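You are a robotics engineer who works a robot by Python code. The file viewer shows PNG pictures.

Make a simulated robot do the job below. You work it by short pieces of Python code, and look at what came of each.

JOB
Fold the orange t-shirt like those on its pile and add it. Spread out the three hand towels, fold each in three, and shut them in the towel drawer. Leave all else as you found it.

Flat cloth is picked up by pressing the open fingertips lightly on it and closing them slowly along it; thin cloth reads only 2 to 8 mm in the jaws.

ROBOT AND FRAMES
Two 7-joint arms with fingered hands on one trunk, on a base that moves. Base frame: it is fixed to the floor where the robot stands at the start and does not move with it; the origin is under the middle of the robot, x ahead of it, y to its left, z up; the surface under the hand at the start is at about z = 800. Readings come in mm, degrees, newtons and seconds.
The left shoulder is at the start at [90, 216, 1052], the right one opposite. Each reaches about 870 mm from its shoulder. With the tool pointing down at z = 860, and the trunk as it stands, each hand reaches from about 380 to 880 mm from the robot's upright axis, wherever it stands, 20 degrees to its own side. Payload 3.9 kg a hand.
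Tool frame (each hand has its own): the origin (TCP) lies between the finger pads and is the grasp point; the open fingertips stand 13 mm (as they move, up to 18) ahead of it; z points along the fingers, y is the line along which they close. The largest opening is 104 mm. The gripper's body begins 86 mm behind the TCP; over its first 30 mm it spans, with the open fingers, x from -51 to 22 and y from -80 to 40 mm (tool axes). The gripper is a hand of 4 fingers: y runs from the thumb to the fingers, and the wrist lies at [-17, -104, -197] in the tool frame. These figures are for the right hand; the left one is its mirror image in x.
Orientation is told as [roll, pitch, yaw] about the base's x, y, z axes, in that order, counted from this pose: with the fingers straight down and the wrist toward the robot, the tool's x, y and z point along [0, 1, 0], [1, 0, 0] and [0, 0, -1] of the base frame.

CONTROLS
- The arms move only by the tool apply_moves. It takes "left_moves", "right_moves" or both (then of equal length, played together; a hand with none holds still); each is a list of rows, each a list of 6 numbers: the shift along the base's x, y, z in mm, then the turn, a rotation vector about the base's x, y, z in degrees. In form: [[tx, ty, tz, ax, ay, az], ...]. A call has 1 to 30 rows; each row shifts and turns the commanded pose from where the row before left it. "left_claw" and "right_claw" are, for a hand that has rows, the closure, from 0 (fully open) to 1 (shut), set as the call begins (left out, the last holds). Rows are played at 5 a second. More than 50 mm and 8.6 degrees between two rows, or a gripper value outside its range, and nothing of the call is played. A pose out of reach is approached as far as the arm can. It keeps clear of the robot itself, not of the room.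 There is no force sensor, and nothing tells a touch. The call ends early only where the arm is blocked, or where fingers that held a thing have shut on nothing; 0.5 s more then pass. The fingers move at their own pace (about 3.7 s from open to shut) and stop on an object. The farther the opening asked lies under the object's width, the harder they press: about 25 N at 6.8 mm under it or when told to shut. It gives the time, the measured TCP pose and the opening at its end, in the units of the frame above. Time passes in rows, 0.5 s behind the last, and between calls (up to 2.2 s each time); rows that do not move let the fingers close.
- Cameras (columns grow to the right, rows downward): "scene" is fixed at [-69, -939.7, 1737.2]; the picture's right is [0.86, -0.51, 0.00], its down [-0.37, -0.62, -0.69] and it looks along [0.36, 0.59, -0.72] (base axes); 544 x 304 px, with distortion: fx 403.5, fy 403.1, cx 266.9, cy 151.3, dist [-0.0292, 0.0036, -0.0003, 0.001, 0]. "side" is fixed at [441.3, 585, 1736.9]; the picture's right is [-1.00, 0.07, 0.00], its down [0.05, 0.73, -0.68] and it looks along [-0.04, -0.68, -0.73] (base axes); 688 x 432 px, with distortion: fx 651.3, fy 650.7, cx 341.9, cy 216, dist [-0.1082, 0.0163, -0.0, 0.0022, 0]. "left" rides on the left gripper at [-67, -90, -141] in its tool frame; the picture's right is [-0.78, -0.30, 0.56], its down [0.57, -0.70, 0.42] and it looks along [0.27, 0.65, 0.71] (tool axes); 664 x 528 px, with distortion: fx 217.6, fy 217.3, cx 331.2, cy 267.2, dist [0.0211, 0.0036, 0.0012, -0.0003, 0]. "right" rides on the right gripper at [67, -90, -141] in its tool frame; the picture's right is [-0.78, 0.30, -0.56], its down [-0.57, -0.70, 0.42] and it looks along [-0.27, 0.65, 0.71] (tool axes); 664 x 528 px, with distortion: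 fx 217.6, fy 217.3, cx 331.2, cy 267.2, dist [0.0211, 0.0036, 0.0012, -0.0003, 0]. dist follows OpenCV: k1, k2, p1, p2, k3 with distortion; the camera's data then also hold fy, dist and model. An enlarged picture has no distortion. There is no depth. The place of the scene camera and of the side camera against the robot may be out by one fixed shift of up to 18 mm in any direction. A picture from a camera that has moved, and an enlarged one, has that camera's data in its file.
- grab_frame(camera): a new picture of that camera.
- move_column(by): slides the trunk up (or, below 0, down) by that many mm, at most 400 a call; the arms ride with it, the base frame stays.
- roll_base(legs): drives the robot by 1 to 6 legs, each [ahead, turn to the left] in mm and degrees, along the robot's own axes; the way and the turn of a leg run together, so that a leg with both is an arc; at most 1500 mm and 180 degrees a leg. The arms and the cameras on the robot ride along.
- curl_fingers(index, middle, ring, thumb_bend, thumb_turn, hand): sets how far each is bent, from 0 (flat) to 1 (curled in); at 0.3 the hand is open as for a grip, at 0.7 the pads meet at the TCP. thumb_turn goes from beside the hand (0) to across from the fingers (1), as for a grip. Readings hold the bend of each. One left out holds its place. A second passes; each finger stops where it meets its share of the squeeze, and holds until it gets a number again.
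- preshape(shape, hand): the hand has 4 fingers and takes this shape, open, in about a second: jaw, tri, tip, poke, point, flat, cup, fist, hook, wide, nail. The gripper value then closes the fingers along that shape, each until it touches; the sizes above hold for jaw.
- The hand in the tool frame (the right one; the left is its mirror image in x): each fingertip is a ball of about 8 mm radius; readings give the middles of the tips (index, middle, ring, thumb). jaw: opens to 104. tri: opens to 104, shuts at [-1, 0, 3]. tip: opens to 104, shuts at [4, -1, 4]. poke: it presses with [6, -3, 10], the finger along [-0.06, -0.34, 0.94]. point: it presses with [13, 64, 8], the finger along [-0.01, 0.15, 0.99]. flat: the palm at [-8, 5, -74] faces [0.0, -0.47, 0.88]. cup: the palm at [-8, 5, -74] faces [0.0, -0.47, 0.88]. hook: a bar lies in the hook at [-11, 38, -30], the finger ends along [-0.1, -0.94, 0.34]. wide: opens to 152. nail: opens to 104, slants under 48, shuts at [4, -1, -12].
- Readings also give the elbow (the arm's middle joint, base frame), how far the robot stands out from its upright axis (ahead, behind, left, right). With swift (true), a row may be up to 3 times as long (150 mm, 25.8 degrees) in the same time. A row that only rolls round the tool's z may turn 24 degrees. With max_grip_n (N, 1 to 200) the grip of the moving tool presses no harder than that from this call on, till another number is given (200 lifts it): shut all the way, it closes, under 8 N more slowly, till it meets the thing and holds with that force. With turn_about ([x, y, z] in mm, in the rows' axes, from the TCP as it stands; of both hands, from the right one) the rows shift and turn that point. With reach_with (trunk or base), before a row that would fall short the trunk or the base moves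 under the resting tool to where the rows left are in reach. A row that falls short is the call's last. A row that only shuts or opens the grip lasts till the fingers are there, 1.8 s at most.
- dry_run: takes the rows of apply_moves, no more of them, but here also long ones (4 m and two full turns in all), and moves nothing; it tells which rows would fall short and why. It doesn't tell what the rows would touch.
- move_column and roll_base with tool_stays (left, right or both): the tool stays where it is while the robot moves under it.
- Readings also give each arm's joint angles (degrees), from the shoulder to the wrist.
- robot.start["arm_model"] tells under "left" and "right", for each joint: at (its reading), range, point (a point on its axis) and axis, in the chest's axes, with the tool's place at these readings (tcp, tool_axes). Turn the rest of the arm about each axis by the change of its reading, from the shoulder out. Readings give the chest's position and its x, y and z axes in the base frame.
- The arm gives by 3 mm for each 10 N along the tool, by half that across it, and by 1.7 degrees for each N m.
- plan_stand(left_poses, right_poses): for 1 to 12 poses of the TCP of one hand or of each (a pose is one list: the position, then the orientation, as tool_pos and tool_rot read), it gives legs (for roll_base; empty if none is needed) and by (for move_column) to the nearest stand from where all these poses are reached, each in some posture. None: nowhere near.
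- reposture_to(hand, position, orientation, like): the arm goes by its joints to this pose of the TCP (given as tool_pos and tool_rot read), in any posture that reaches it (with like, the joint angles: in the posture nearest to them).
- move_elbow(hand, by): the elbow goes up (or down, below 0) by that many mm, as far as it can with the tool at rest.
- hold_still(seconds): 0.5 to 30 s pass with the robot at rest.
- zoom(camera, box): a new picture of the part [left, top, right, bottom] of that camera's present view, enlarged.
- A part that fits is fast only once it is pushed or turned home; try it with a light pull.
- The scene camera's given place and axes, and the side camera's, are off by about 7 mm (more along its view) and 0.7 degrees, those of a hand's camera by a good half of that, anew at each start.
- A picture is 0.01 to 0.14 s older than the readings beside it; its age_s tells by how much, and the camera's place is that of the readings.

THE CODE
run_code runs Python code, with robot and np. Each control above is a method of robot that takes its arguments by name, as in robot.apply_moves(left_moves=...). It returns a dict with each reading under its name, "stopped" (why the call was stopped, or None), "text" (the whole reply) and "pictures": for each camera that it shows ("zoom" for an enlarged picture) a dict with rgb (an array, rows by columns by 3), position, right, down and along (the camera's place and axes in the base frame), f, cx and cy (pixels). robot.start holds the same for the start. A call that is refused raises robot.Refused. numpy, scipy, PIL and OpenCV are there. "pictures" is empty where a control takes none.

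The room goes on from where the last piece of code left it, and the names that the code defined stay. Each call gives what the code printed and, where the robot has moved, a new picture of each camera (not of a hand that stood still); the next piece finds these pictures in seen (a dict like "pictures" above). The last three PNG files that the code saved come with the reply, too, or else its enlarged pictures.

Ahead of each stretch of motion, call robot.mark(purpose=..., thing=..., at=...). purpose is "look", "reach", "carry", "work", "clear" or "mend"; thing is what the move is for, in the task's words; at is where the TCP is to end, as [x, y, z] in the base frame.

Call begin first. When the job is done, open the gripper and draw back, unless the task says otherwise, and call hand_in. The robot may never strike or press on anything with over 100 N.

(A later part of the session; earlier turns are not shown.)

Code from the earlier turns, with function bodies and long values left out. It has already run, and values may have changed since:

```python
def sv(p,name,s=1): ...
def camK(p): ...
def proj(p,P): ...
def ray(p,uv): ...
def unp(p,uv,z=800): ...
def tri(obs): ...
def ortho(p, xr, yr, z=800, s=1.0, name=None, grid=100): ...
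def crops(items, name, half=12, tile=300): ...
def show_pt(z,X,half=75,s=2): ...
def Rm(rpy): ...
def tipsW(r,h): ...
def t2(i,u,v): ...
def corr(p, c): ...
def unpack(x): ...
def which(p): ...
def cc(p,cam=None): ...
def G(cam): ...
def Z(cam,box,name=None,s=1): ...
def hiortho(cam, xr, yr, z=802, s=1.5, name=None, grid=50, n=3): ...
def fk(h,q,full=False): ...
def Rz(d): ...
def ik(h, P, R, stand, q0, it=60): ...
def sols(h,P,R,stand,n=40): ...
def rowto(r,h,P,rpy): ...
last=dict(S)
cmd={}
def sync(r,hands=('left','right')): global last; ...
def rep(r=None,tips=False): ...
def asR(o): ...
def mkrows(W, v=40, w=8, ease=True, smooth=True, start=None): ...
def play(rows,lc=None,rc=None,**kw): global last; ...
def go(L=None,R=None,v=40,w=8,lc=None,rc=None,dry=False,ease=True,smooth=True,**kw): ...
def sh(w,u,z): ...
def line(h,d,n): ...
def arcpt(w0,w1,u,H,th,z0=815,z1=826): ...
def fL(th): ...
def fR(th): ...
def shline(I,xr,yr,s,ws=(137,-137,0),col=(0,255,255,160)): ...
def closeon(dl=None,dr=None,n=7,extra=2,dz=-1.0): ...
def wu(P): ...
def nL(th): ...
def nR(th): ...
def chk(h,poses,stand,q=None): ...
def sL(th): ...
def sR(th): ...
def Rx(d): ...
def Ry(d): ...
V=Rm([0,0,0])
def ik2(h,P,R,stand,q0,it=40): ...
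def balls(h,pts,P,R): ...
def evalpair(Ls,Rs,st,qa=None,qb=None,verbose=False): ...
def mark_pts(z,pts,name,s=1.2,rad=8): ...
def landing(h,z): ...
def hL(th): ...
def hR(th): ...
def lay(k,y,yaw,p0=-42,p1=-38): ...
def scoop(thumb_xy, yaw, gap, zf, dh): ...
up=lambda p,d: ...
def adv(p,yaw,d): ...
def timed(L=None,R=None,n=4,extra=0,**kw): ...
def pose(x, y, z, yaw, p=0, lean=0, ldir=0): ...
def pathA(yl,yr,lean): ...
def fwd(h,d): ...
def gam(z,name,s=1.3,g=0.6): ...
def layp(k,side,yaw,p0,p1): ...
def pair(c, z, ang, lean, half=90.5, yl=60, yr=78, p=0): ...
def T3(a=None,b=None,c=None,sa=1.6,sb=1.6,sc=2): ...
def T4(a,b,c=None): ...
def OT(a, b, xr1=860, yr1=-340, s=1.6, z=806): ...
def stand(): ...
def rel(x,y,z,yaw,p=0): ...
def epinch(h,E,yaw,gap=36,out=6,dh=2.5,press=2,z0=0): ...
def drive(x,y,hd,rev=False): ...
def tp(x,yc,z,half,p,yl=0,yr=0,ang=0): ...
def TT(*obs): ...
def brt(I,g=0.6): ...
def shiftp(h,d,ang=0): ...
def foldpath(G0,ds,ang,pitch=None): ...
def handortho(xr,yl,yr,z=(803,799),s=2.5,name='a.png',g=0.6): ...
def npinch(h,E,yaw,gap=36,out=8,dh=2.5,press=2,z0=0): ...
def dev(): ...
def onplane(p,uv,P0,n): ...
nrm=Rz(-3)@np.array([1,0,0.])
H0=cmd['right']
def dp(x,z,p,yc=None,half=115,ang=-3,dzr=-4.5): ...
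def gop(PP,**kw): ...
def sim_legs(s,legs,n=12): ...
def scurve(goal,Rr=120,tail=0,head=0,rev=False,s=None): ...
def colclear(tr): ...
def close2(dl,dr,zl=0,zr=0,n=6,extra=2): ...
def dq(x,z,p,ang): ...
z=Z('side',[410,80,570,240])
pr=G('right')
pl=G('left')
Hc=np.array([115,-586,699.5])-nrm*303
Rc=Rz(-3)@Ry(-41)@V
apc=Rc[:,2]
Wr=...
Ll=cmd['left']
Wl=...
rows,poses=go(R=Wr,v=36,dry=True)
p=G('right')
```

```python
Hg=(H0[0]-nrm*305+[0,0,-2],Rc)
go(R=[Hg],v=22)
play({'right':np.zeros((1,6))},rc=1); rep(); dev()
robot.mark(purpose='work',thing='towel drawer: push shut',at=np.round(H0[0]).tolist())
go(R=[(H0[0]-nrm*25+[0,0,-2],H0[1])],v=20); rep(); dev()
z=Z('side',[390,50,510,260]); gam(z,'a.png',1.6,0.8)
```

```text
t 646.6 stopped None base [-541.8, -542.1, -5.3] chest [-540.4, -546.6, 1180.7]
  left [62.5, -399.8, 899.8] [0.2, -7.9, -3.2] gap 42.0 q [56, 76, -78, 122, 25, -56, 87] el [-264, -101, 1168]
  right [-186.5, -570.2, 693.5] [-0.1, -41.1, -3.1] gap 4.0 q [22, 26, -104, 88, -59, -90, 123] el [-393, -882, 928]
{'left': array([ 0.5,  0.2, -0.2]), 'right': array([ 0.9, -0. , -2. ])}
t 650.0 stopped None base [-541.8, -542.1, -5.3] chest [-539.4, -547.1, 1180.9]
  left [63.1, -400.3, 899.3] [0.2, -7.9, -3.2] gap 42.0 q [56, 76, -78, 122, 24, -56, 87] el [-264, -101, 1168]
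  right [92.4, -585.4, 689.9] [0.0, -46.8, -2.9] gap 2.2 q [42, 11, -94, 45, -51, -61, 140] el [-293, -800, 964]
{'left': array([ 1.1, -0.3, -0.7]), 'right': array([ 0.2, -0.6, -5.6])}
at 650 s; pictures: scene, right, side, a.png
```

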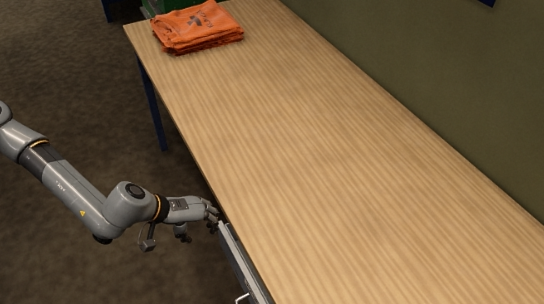

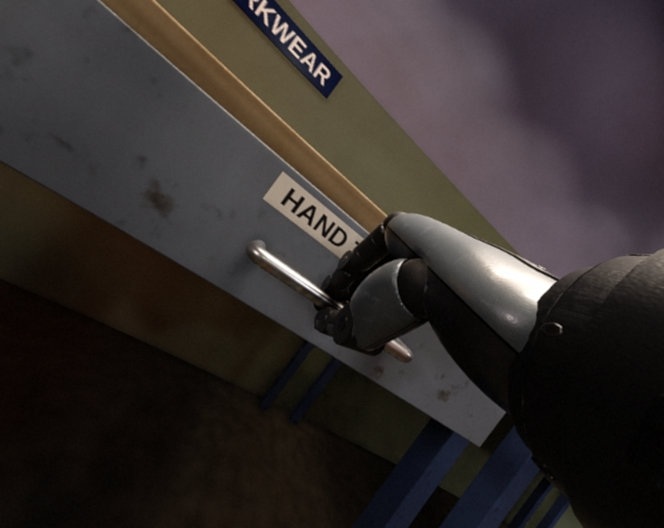

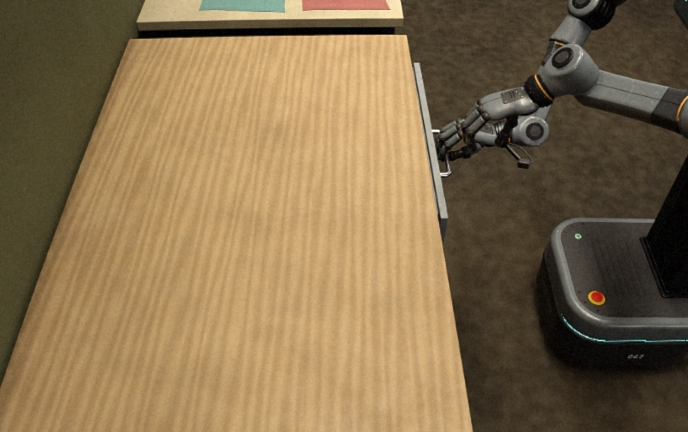

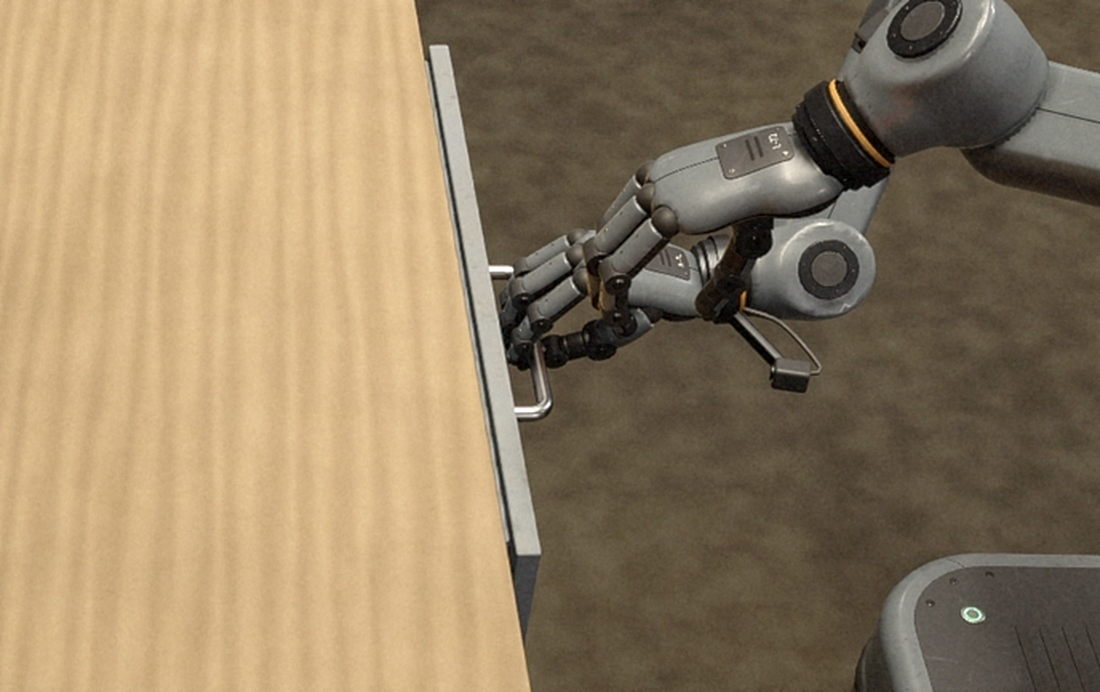

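```python
play({'right':np.r_[line('right',nrm*21+[0,0,1],3),line('right',nrm*9,3)]}); rep(); dev()
z=Z('side',[390,100,480,200],'a.png')
print(proj(z,[[121.4,-516.8,699.2],[113.5,-665.7,703.7]]).round(1))
```

```text
t 651.6 stopped None base [-541.8, -542.1, -5.3] chest [-539.1, -547.0, 1181.0]
  left [63.3, -400.2, 899.2] [0.2, -7.9, -3.2] gap 42.0 q [56, 76, -78, 122, 24, -56, 87] el [-264, -101, 1168]
  right [121.0, -587.2, 690.0] [0.1, -46.8, -2.8] gap 2.0 q [44, 7, -95, 35, -51, -56, 144] el [-286, -777, 968]
{'left': array([ 1.3, -0.2, -0.8]), 'right': array([-1.2, -0.8, -6.5])}
[[349.8 320.6]
 [319.3 139.3]]
at 652 s; pictures: scene, right, side, a.png
```

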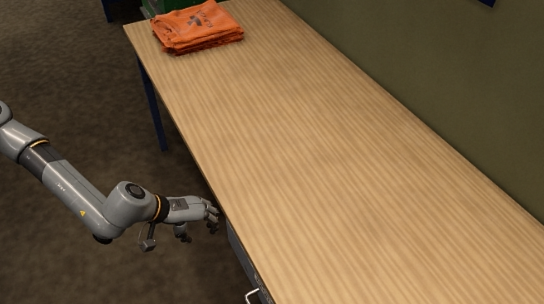

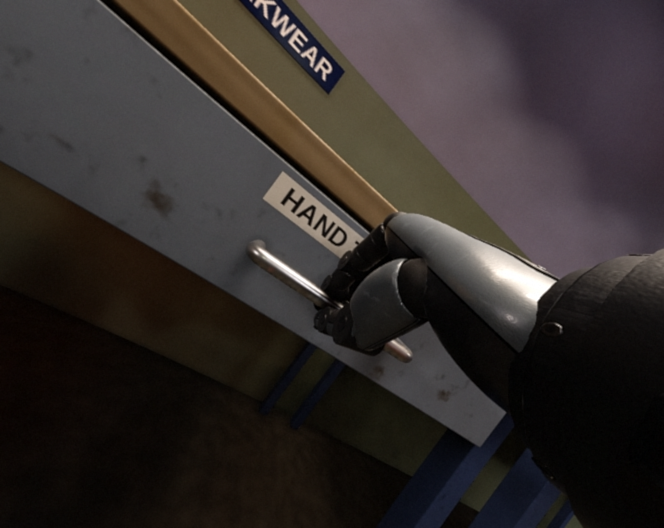

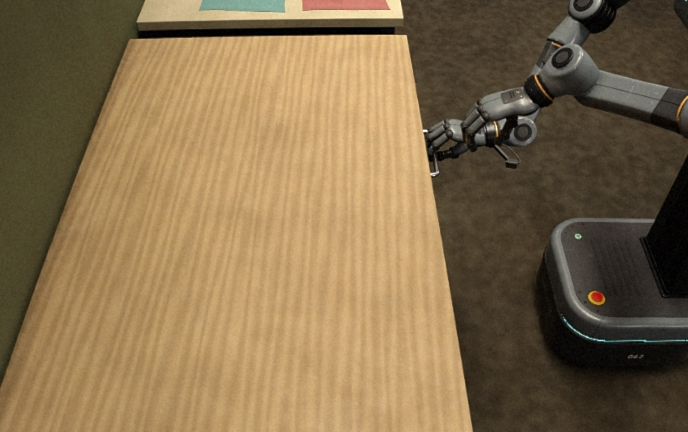

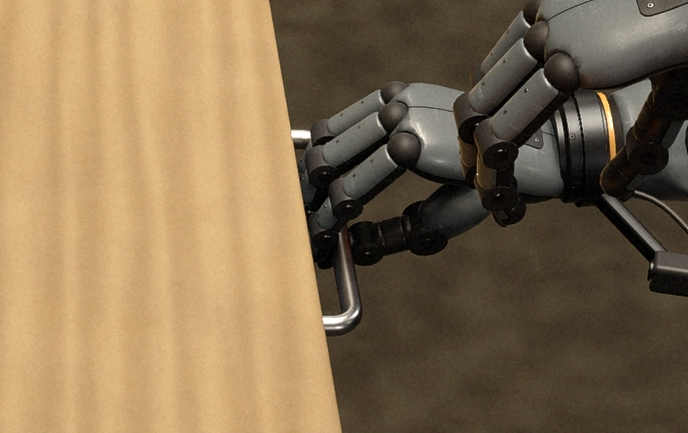

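```python
play({'right':line('right',nrm*3.5+[0,0,1.5],2)}); rep(); dev()
z=Z('side',[390,100,480,200],'b.png')
robot.mark(purpose='clear',thing='towel drawer',at=[10,-640,800])
play({'right':line('right',-nrm*4+[0,0,-1],5)},rc=1-44/104)
P,Rr_=cmd['right']; apn=Rr_[:,2]
go(R=[(P-apn*55,Rr_),(np.array([10,-660,815.]),Rz(-3)@Ry(-25)@V)],v=32); rep(); dev()
z=Z('side',[390,100,480,200],'a.png')
```

```text
t 652.5 stopped None base [-541.8, -542.1, -5.3] chest [-539.4, -547.1, 1180.9]
  left [63.1, -400.4, 899.3] [0.2, -7.9, -3.2] gap 42.0 q [56, 76, -78, 122, 24, -56, 87] el [-264, -101, 1168]
  right [123.4, -587.3, 690.1] [0.1, -46.7, -2.8] gap 2.0 q [44, 7, -95, 34, -51, -56, 144] el [-285, -775, 969]
{'left': array([ 1.1, -0.4, -0.7]), 'right': array([-2.3, -0.7, -7.9])}
t 657.0 stopped None base [-541.8, -542.1, -5.3] chest [-541.2, -546.7, 1181.1]
  left [61.8, -400.0, 900.1] [0.2, -8.0, -3.2] gap 42.0 q [56, 76, -78, 122, 24, -56, 87] el [-264, -101, 1168]
  right [10.0, -660.1, 815.5] [0.1, -25.1, -2.9] gap 45.0 q [41, 48, -83, 109, -19, -67, 102] el [-320, -967, 1036]
{'left': array([-0.2, -0. ,  0.1]), 'right': array([ 0. , -0.1,  0.5])}
at 657 s; pictures: scene, right, side, b.png, a.png
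```

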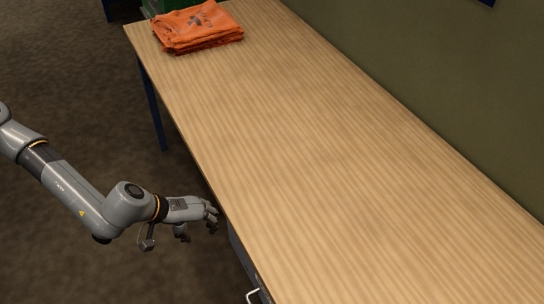

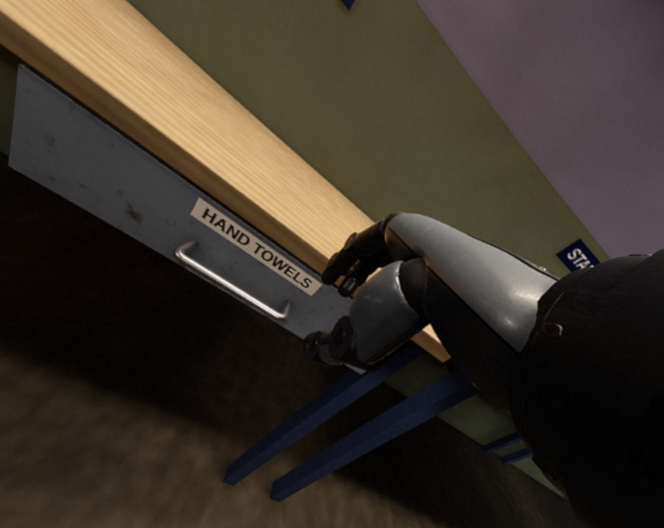

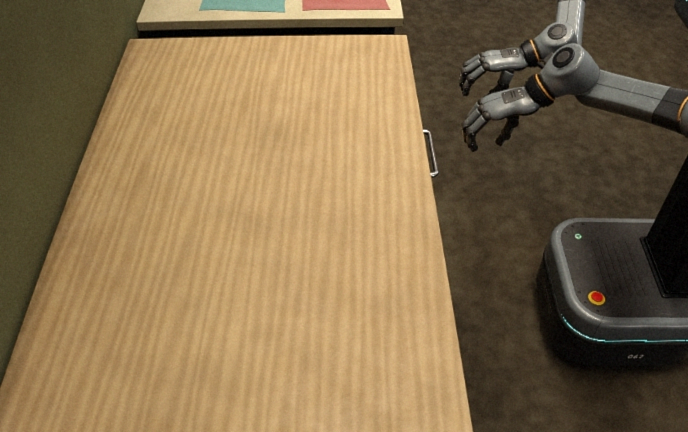

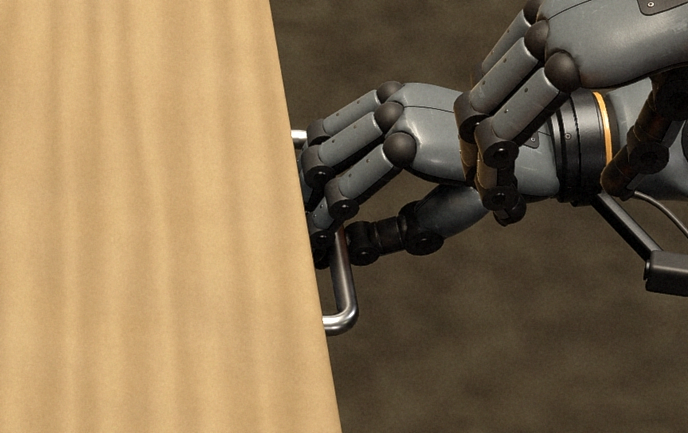

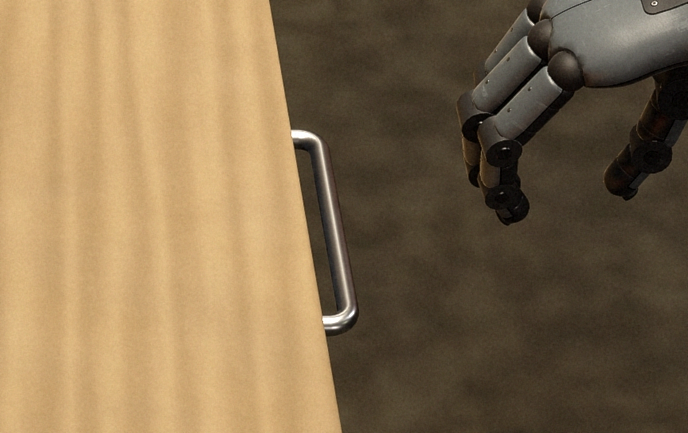

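```python
robot.mark(purpose='clear',thing='towel drawer',at=[-20,-680,850])
play({'left':line('left',[-45,10,0],10),'right':line('right',[-30,-20,35],10)},lc=0,rc=0); rep()
z=Z('scene',[130,0,270,75]); gam(z,'a.png',1.8,0.85)
z=Z('side',[390,100,480,200],'b.png')
```

```text
t 659.5 stopped None base [-541.8, -542.1, -5.3] chest [-541.0, -546.7, 1182.7]
  left [17.1, -390.1, 900.2] [0.2, -8.0, -3.2] gap 103.8 q [52, 82, -79, 131, 20, -58, 91] el [-290, -83, 1181]
  right [-19.9, -679.9, 850.0] [0.1, -25.2, -3.0] gap 96.0 q [39, 56, -81, 120, -19, -70, 100] el [-342, -994, 1055]
at 660 s; pictures: scene, right, left, side, a.png, b.png
```

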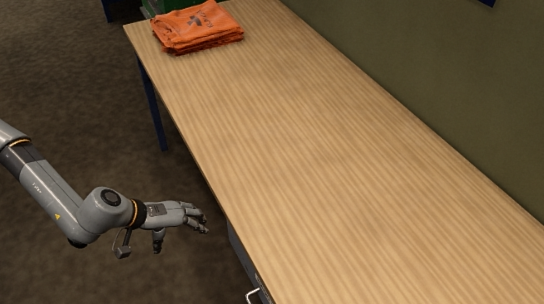

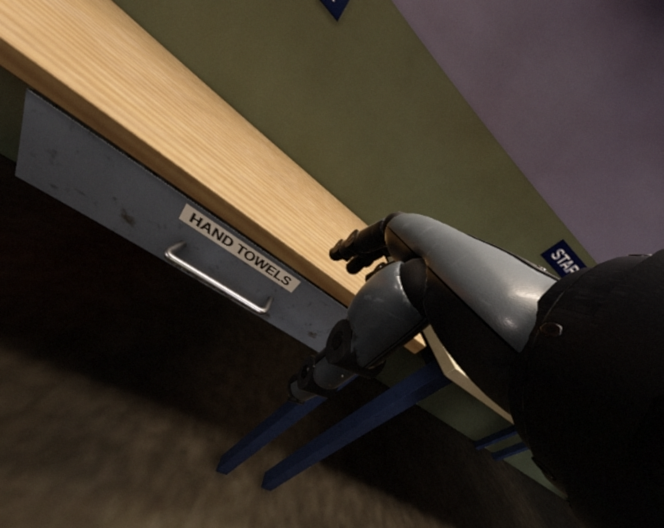

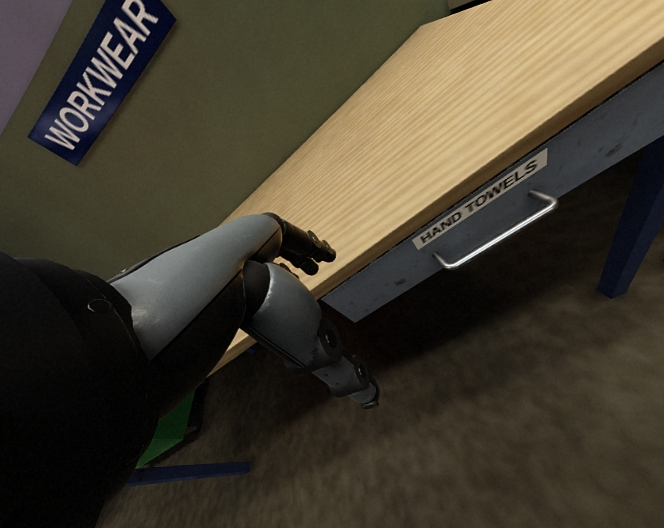

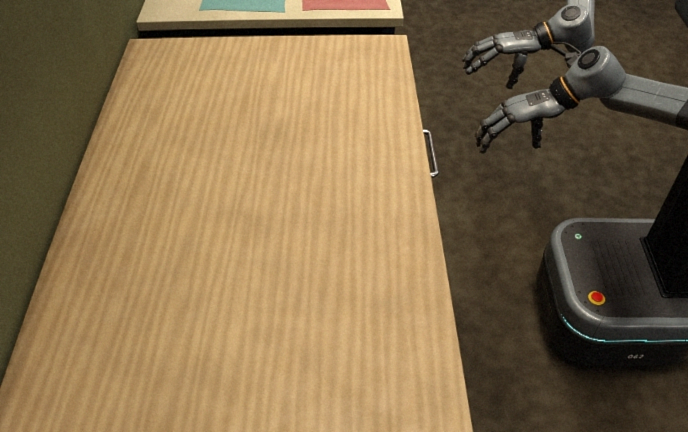

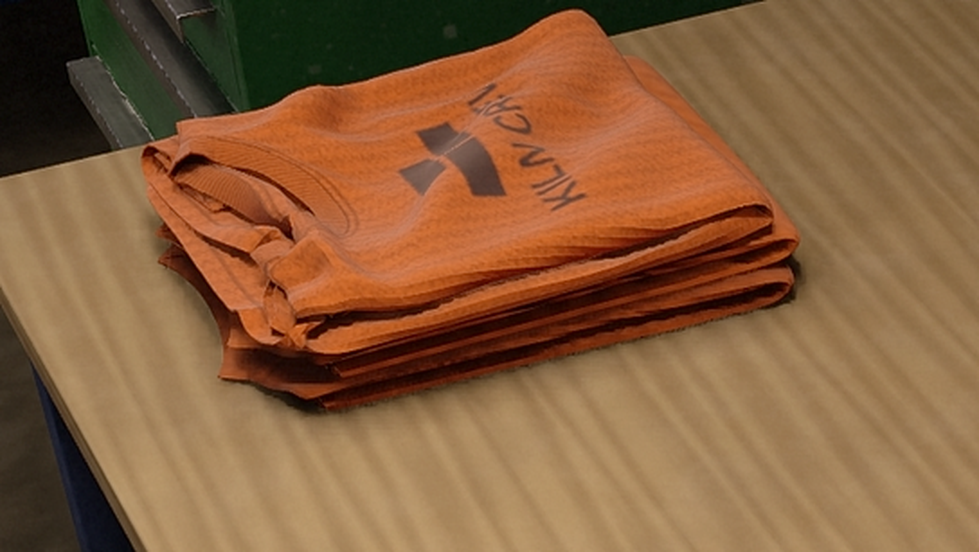

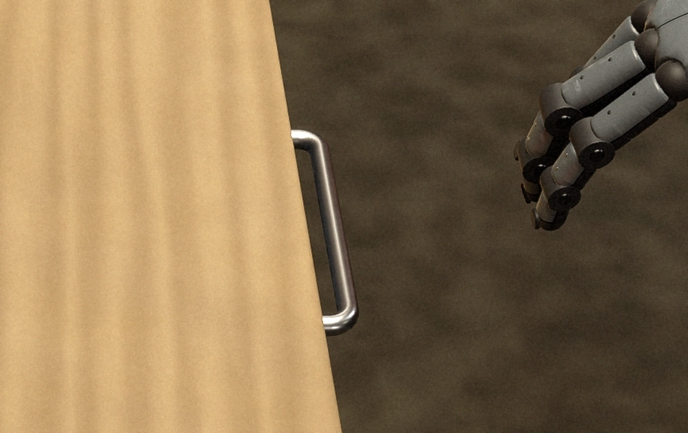

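Request:
hand_in()

```text
Handed in.
```

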